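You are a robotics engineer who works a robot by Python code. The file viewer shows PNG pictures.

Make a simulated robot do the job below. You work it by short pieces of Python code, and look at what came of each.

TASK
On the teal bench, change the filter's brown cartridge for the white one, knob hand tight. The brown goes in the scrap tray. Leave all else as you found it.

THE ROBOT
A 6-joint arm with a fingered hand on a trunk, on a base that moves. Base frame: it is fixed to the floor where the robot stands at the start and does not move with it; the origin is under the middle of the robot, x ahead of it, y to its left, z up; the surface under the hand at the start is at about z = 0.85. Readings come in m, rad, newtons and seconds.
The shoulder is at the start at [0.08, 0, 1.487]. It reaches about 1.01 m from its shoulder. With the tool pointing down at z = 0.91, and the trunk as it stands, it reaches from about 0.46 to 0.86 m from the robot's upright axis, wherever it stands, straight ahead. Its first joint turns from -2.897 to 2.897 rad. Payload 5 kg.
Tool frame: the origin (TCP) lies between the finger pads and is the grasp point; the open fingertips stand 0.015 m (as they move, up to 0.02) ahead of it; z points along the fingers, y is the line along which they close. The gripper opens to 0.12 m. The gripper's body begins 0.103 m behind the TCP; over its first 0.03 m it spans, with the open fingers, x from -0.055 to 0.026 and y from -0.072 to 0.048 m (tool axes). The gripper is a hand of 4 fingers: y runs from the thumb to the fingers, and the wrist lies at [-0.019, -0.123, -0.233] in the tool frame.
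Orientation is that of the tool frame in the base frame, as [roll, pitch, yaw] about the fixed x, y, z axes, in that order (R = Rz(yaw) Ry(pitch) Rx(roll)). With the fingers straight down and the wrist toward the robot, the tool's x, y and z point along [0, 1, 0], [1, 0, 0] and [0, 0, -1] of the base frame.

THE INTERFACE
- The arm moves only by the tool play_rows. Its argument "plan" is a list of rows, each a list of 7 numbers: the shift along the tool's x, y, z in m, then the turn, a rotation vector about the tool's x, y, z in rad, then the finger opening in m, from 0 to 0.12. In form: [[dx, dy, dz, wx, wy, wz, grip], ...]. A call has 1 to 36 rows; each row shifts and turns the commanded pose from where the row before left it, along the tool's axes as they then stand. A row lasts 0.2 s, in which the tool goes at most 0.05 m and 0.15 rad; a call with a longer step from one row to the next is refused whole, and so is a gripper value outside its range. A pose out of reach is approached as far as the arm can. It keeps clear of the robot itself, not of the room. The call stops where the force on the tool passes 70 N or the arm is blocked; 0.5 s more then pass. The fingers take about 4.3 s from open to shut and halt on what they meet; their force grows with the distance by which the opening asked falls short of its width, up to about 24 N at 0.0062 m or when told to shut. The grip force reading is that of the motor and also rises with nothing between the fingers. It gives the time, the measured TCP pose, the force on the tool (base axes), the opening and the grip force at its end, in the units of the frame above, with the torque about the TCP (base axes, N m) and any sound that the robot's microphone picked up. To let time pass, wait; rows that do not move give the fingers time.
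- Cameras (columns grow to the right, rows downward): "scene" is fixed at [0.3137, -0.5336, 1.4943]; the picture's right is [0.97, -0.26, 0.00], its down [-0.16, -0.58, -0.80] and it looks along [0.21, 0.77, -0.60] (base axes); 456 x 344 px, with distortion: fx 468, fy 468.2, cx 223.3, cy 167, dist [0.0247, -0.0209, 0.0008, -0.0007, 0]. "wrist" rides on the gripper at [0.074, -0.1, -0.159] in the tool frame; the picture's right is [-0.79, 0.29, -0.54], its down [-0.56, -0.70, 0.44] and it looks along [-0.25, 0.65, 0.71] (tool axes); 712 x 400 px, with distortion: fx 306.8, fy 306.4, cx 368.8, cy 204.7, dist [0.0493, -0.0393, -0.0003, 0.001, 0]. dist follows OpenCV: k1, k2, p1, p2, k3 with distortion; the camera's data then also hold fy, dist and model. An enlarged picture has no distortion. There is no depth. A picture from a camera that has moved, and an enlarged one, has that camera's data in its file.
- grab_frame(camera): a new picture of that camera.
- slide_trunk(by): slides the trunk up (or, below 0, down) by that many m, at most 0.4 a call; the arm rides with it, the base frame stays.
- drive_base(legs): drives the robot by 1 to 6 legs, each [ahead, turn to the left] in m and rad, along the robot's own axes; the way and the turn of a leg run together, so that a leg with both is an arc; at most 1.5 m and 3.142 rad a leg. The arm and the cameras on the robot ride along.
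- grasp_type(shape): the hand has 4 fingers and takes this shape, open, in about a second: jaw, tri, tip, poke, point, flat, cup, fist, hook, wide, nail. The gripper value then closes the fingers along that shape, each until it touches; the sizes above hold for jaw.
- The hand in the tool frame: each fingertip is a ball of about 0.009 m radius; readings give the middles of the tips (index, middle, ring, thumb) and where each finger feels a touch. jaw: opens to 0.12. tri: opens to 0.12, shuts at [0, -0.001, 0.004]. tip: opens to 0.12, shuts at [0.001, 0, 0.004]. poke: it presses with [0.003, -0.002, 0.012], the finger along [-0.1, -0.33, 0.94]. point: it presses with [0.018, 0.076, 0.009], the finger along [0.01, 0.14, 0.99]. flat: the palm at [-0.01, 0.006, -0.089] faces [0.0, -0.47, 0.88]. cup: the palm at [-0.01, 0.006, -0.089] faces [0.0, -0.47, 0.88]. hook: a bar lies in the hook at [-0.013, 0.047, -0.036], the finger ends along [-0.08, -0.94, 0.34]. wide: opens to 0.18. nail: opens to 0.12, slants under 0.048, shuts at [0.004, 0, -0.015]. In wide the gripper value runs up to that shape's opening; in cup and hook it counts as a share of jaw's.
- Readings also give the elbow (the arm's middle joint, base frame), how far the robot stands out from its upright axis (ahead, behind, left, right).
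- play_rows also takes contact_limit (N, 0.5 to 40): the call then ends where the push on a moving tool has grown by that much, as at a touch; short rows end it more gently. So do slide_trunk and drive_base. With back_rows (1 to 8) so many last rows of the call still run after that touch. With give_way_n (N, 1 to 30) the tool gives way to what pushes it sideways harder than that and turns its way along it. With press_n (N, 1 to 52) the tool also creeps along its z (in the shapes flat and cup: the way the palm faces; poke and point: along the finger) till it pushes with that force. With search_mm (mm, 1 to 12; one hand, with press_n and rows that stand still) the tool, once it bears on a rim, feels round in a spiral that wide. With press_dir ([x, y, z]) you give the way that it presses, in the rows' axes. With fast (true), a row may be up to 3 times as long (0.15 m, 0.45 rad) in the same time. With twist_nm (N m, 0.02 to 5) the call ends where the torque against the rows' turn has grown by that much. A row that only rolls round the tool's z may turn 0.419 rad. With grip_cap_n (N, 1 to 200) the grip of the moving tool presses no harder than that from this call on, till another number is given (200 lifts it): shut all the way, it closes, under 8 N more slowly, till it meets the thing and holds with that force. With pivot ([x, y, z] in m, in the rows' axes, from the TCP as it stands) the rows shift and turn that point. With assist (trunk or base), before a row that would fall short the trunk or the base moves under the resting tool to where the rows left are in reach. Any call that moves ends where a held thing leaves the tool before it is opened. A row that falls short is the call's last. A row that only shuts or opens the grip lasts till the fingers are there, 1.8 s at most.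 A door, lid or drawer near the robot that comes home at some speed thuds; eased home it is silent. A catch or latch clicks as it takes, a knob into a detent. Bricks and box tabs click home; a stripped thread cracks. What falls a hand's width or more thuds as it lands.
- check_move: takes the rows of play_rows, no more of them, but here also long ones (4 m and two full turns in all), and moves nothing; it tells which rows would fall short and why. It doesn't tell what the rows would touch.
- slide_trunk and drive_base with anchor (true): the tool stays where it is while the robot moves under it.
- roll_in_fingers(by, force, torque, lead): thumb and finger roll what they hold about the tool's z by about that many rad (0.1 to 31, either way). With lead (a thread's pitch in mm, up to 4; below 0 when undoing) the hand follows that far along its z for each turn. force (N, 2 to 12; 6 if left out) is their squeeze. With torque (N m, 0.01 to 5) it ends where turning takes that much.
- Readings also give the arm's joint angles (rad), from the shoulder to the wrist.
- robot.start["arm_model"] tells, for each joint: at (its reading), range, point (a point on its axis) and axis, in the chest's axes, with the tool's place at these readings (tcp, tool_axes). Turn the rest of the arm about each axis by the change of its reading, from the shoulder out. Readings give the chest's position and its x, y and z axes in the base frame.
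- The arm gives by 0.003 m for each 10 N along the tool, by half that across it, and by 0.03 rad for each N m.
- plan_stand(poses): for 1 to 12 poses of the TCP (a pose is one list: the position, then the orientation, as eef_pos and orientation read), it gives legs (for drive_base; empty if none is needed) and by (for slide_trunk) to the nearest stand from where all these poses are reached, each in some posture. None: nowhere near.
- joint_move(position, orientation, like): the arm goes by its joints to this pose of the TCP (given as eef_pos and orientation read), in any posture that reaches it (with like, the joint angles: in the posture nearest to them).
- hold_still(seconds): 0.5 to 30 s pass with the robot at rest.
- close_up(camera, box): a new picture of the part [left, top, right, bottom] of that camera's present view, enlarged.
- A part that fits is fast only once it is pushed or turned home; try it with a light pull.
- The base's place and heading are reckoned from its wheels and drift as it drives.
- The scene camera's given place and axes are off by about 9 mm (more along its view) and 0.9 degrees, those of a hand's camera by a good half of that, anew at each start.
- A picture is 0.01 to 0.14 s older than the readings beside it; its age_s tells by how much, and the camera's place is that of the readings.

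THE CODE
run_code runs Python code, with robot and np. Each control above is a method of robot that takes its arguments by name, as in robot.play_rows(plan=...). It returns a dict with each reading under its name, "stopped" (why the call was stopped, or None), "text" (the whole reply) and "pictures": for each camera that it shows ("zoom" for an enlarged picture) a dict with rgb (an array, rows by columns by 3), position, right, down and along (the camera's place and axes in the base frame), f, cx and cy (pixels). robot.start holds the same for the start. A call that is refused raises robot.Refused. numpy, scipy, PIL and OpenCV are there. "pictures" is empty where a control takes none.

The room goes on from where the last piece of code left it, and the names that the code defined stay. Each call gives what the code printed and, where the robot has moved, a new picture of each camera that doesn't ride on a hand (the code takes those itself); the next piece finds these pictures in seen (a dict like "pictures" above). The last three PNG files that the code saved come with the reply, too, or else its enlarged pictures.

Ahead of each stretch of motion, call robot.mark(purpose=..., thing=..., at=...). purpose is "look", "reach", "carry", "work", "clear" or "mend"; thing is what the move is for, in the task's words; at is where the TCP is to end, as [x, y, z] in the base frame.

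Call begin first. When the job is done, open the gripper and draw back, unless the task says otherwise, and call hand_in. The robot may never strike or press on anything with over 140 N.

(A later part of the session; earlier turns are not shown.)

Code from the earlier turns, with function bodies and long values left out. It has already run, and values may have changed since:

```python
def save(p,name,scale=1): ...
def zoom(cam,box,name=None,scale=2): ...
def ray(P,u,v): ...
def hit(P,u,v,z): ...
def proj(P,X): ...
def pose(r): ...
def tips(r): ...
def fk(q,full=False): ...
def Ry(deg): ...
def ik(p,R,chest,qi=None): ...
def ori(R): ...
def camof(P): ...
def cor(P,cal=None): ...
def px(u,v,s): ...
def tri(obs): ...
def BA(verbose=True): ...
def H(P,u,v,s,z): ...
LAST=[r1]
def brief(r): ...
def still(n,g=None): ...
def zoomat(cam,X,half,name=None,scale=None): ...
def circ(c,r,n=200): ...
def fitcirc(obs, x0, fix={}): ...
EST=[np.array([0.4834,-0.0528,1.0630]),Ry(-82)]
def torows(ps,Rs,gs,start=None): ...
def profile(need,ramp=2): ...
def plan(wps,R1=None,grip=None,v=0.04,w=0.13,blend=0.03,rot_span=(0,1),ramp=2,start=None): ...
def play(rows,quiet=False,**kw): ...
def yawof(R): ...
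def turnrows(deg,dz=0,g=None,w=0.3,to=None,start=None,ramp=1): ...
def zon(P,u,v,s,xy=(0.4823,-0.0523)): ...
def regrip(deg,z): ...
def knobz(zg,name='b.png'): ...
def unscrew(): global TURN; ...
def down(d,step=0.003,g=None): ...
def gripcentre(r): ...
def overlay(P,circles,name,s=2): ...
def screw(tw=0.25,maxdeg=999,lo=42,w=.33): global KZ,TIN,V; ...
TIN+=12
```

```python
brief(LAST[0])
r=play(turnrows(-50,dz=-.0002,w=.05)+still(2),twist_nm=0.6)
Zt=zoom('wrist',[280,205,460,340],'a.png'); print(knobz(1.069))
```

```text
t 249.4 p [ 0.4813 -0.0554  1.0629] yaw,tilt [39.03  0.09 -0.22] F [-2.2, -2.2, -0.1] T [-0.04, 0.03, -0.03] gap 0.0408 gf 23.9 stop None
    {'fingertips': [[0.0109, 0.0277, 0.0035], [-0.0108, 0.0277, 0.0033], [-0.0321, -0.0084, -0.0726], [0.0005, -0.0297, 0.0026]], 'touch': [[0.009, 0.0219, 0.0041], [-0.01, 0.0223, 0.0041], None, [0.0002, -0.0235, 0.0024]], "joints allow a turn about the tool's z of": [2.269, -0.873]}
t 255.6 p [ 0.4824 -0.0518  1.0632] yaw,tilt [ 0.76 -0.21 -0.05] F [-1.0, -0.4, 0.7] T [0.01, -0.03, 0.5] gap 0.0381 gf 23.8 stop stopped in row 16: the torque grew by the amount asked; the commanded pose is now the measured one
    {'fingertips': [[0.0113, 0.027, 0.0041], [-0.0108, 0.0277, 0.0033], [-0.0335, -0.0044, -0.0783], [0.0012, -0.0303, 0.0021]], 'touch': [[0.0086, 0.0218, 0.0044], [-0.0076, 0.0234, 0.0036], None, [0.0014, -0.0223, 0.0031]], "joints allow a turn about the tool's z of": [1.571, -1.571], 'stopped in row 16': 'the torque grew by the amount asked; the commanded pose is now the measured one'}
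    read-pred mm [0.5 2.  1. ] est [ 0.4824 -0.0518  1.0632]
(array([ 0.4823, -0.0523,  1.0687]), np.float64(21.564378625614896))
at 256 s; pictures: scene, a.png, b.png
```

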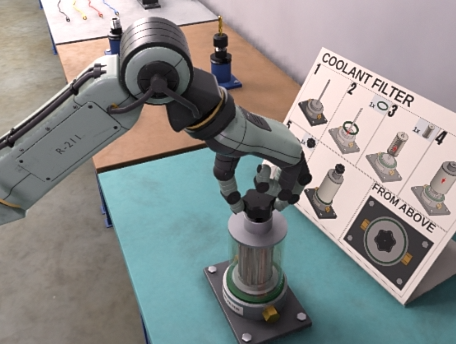

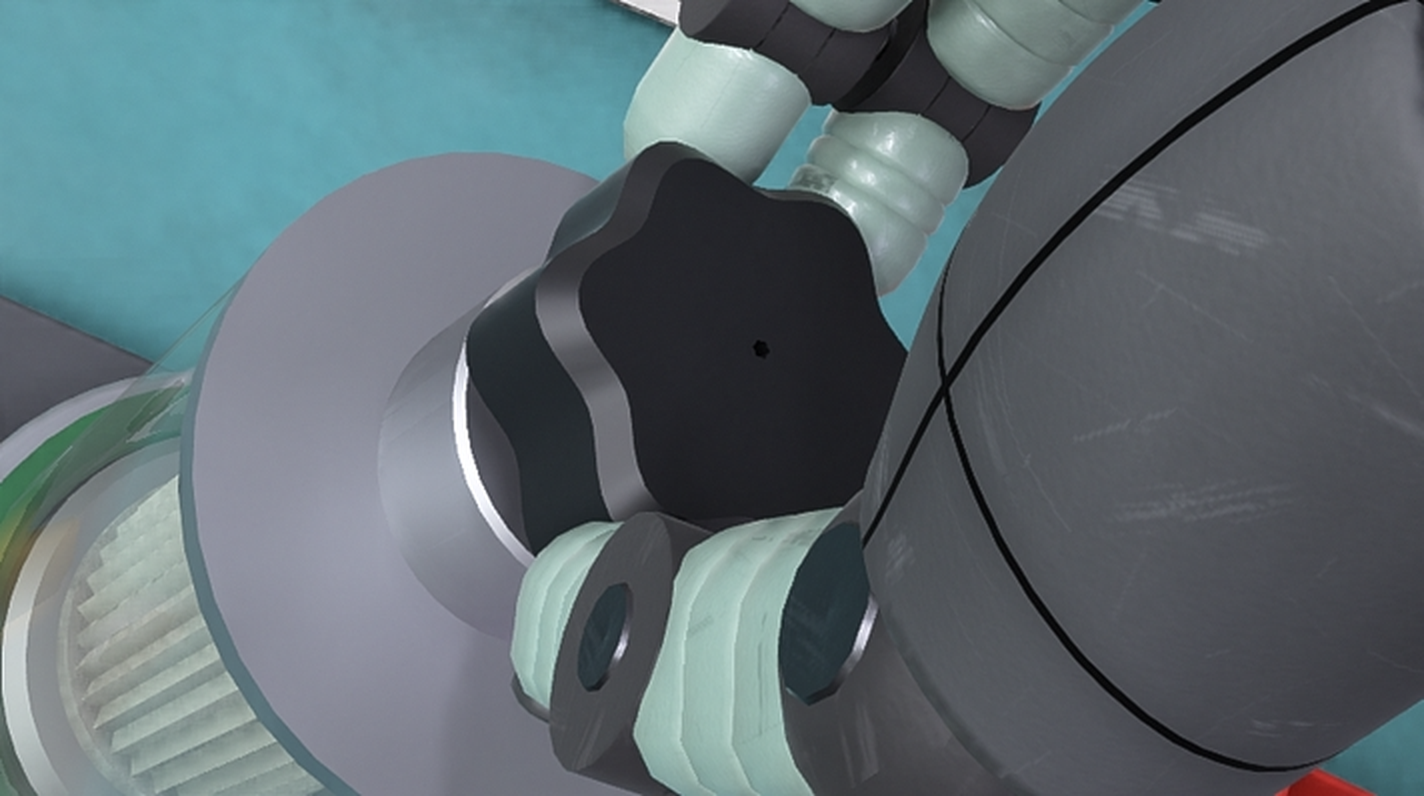

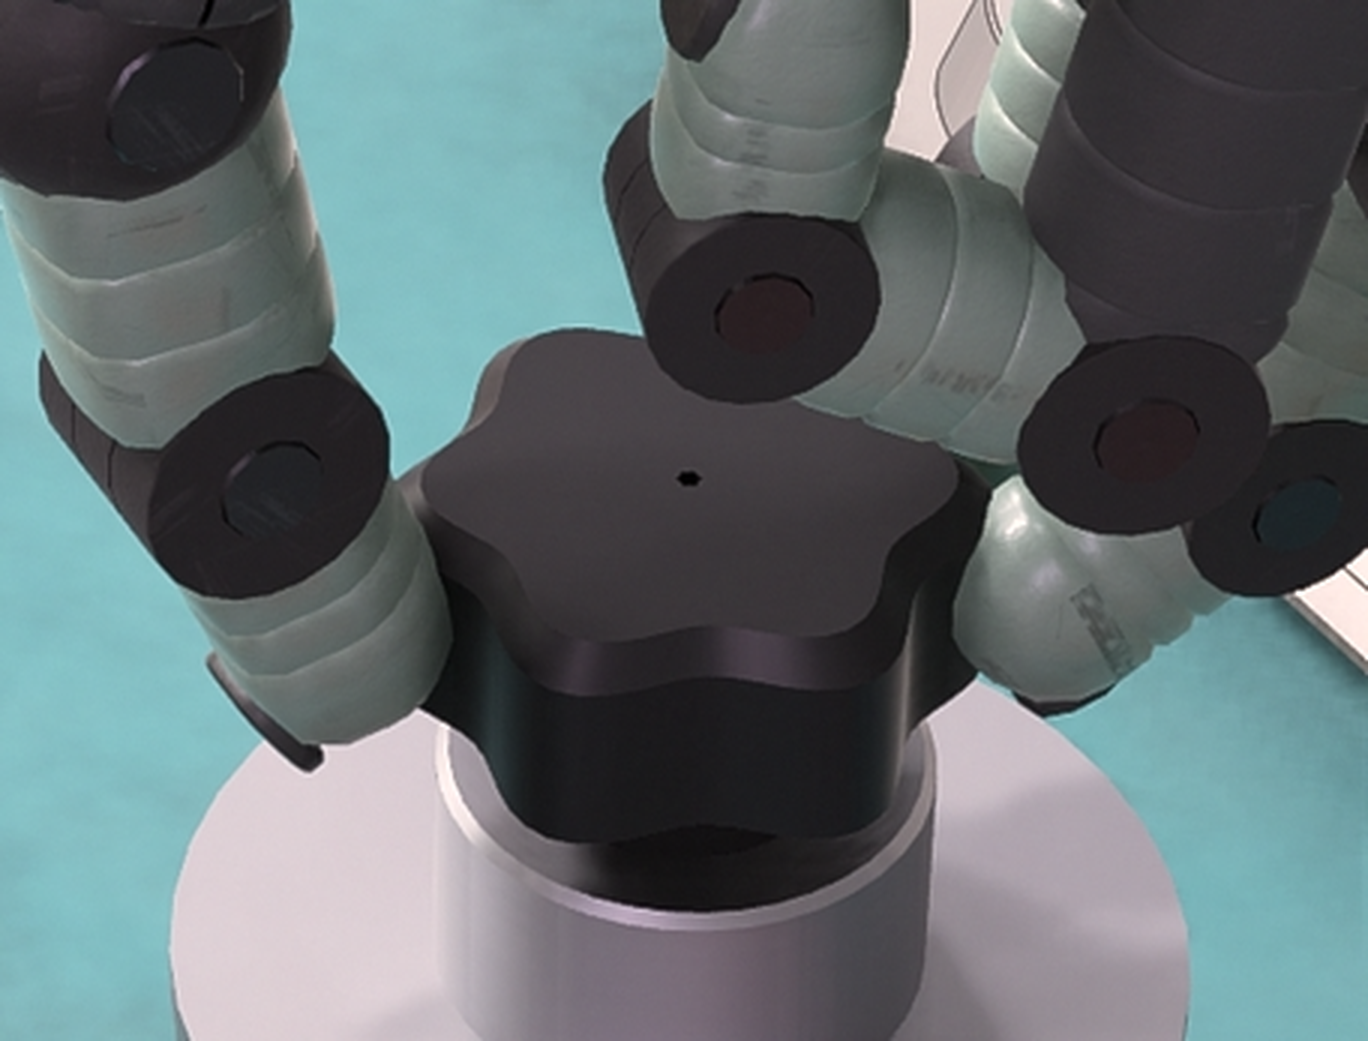

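```python
robot.mark(purpose='clear',thing='knob',at=[0.42,-0.052,1.18])
r=play(still(1,0.068),quiet=True)
p=EST[0].copy()
rows=plan([[p[0],p[1],1.15],[0.42,-0.052,1.18]],Ry(-25),grip=0.1,blend=.04,v=.03,rot_span=(.3,1))
c=robot.check_move(plan=rows); print(c['text'])
if 'every row is in reach' in c['text']:
    r=play(rows)
    Zf=zoom('scene',[170,175,340,335],'a.png',3); print(knobz(1.069))
    Wf=robot.grab_frame(camera='wrist')['pictures']['wrist']; save(Wf,'c.png',2)
```

```text
every row is in reach
fingertips at the last pose, as now bent (base frame): [[0.464, -0.061, 1.176], [0.454, -0.081, 1.176], [0.399, -0.08, 1.246], [0.38, -0.034, 1.177]]
t 259.2 p [ 0.4183 -0.0532  1.1788] yaw,tilt [-24.74  -0.02   0.12] F [0.1, -0.6, 0.5] T [0.01, 0.04, 0.02] gap 0.099 gf 0.0 stop None
    {'fingertips': [[0.0109, 0.0594, 0.0045], [-0.0106, 0.0587, 0.005], [-0.0328, -0.0079, -0.0645], [0.0002, -0.0597, 0.0026]], "joints allow a turn about the tool's z of": [0.175, -1.047]}
    read-pred mm [-1.7 -1.2 -1.2] est [ 0.4194 -0.0524  1.1796]
(array([ 0.4823, -0.0523,  1.0687]), np.float64(21.39449818065399))
at 259 s; pictures: scene, a.png, b.png, c.png
```

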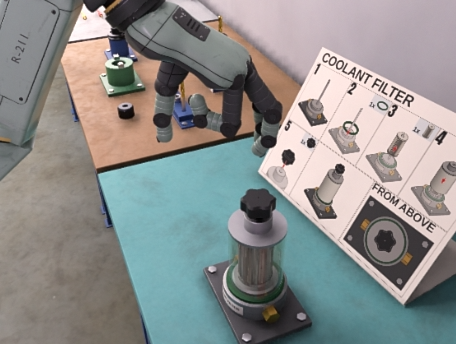

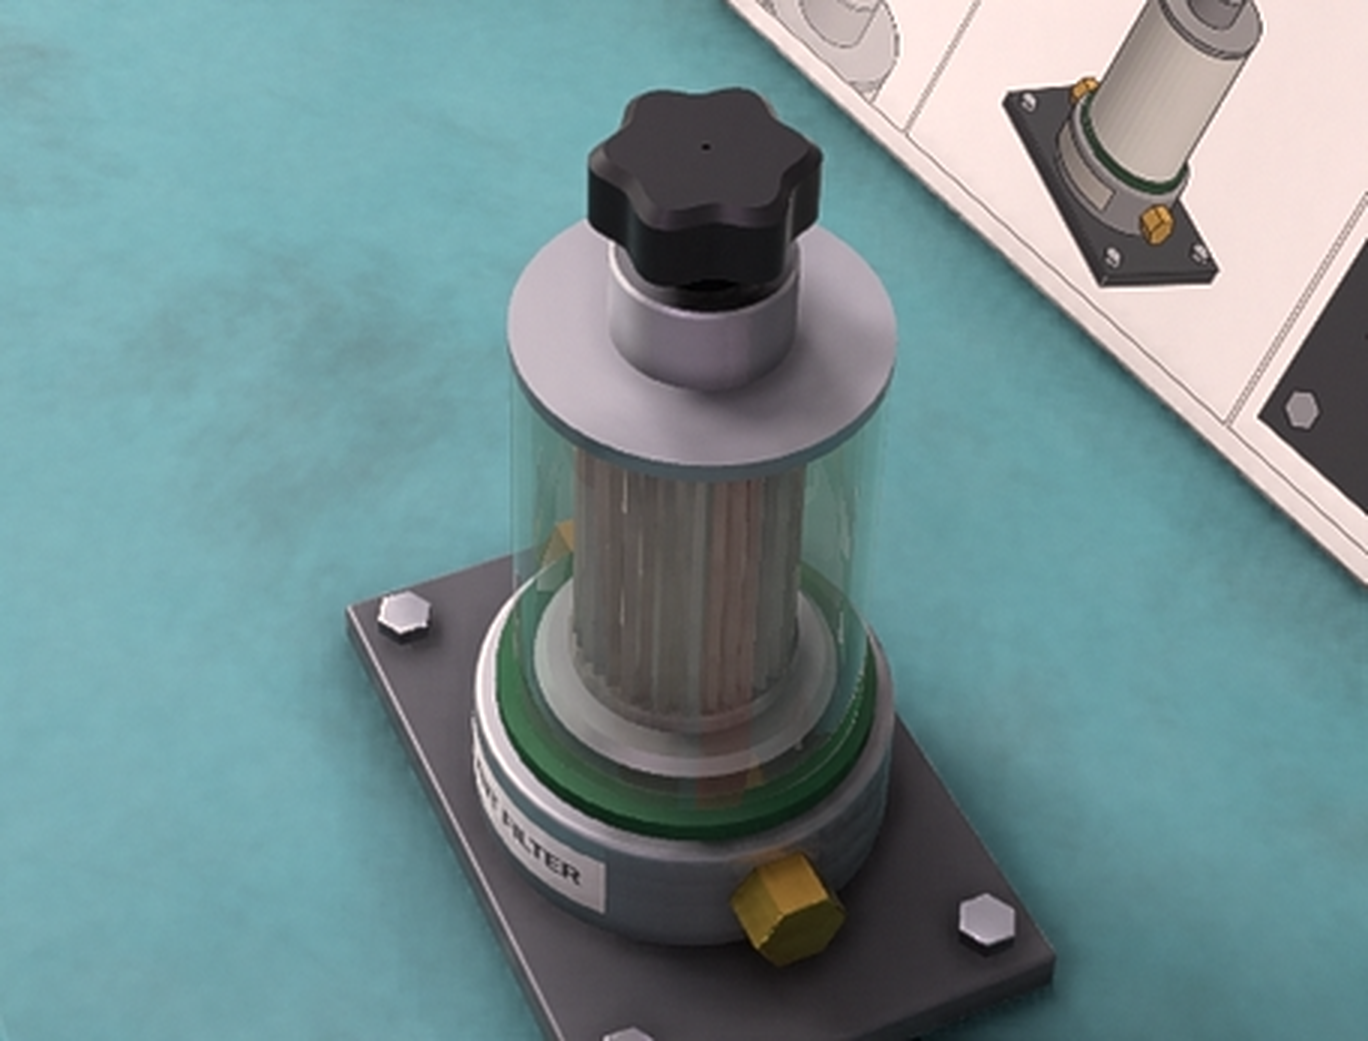

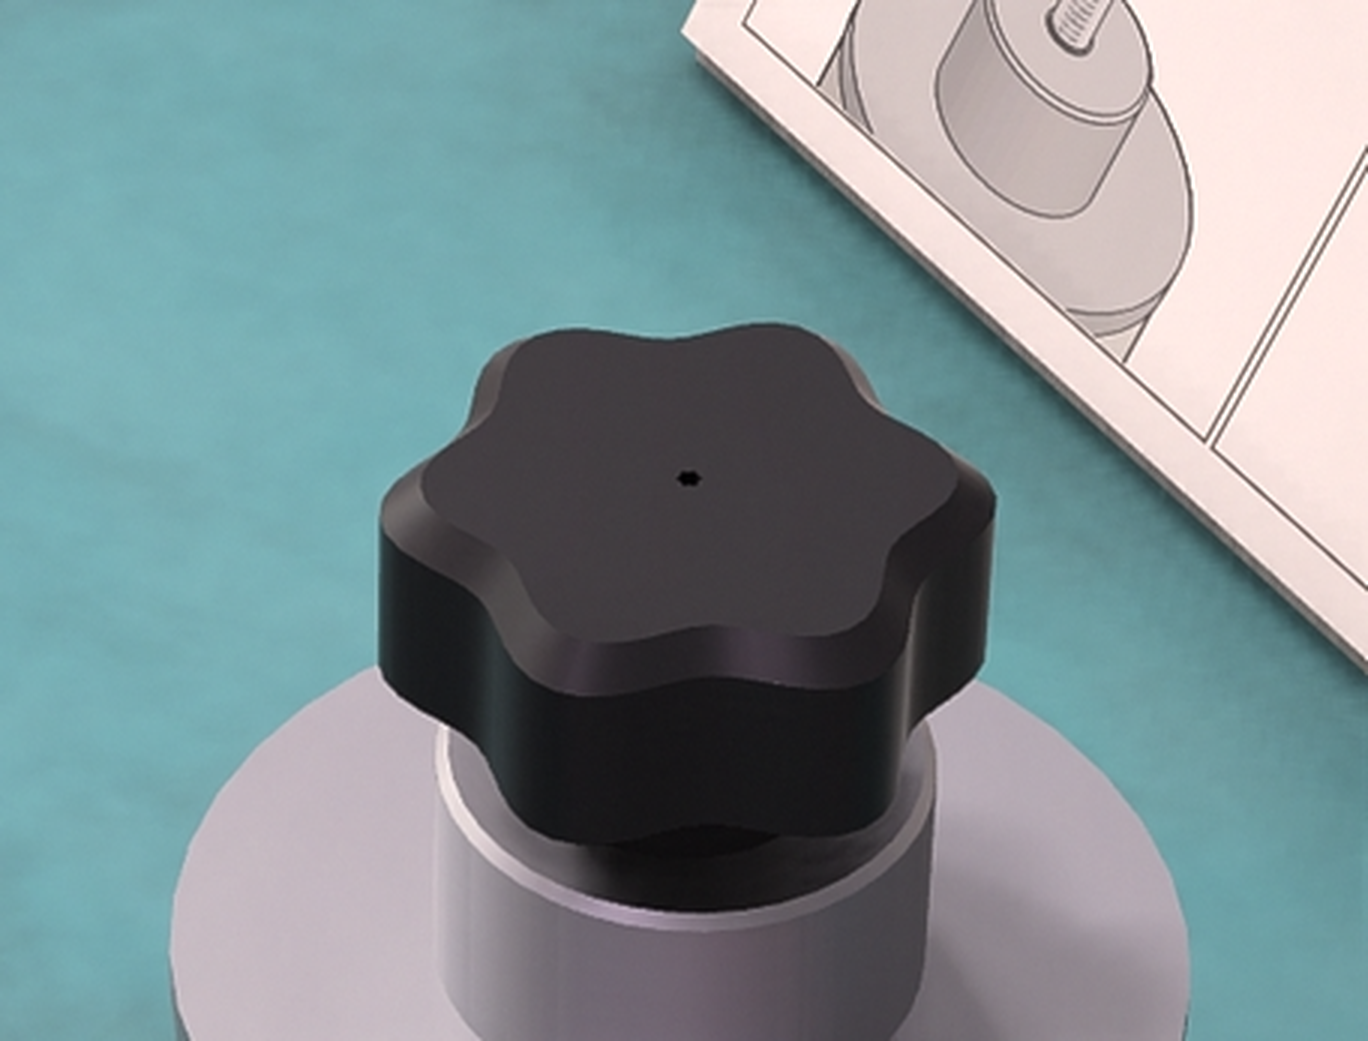

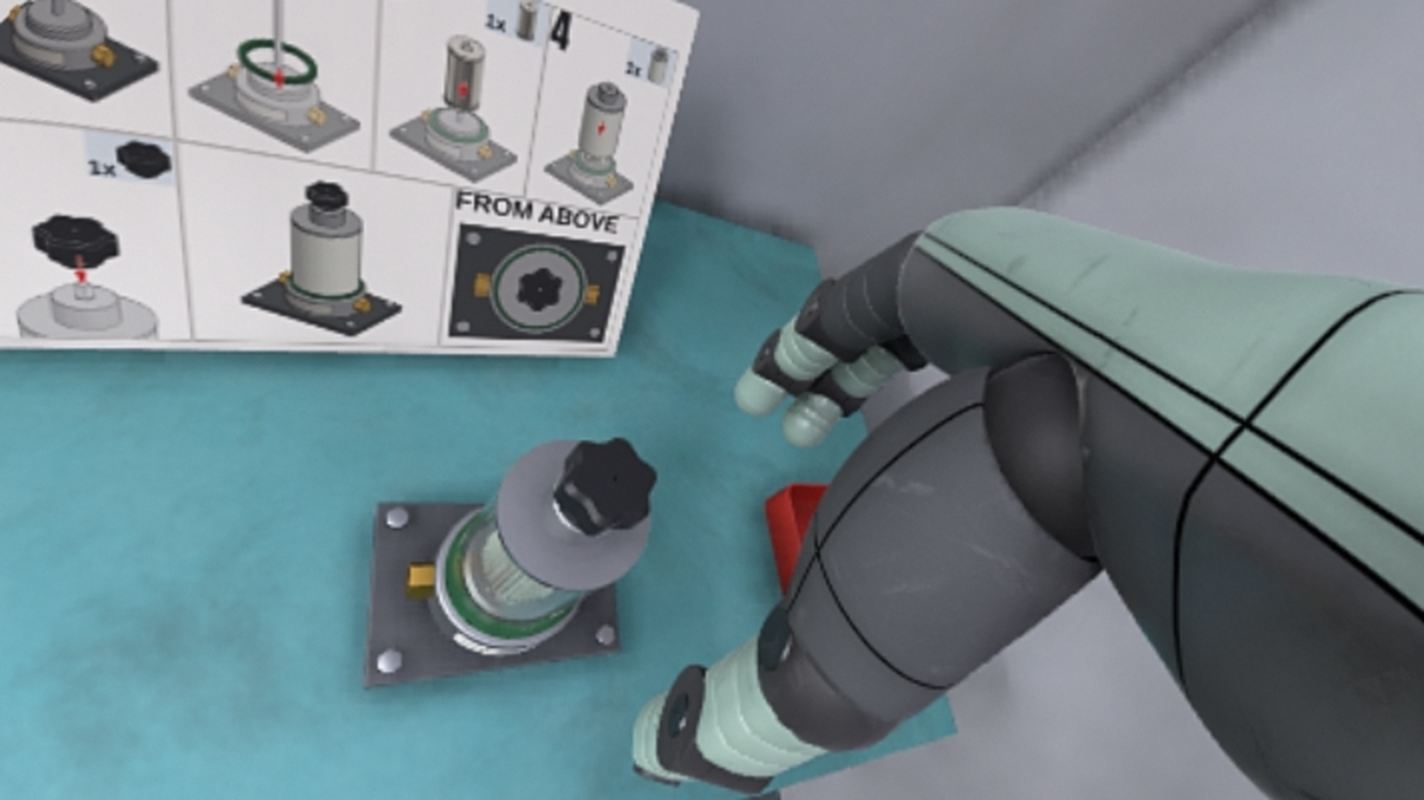

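Request:
hand_in()

```text
Handed in.
```

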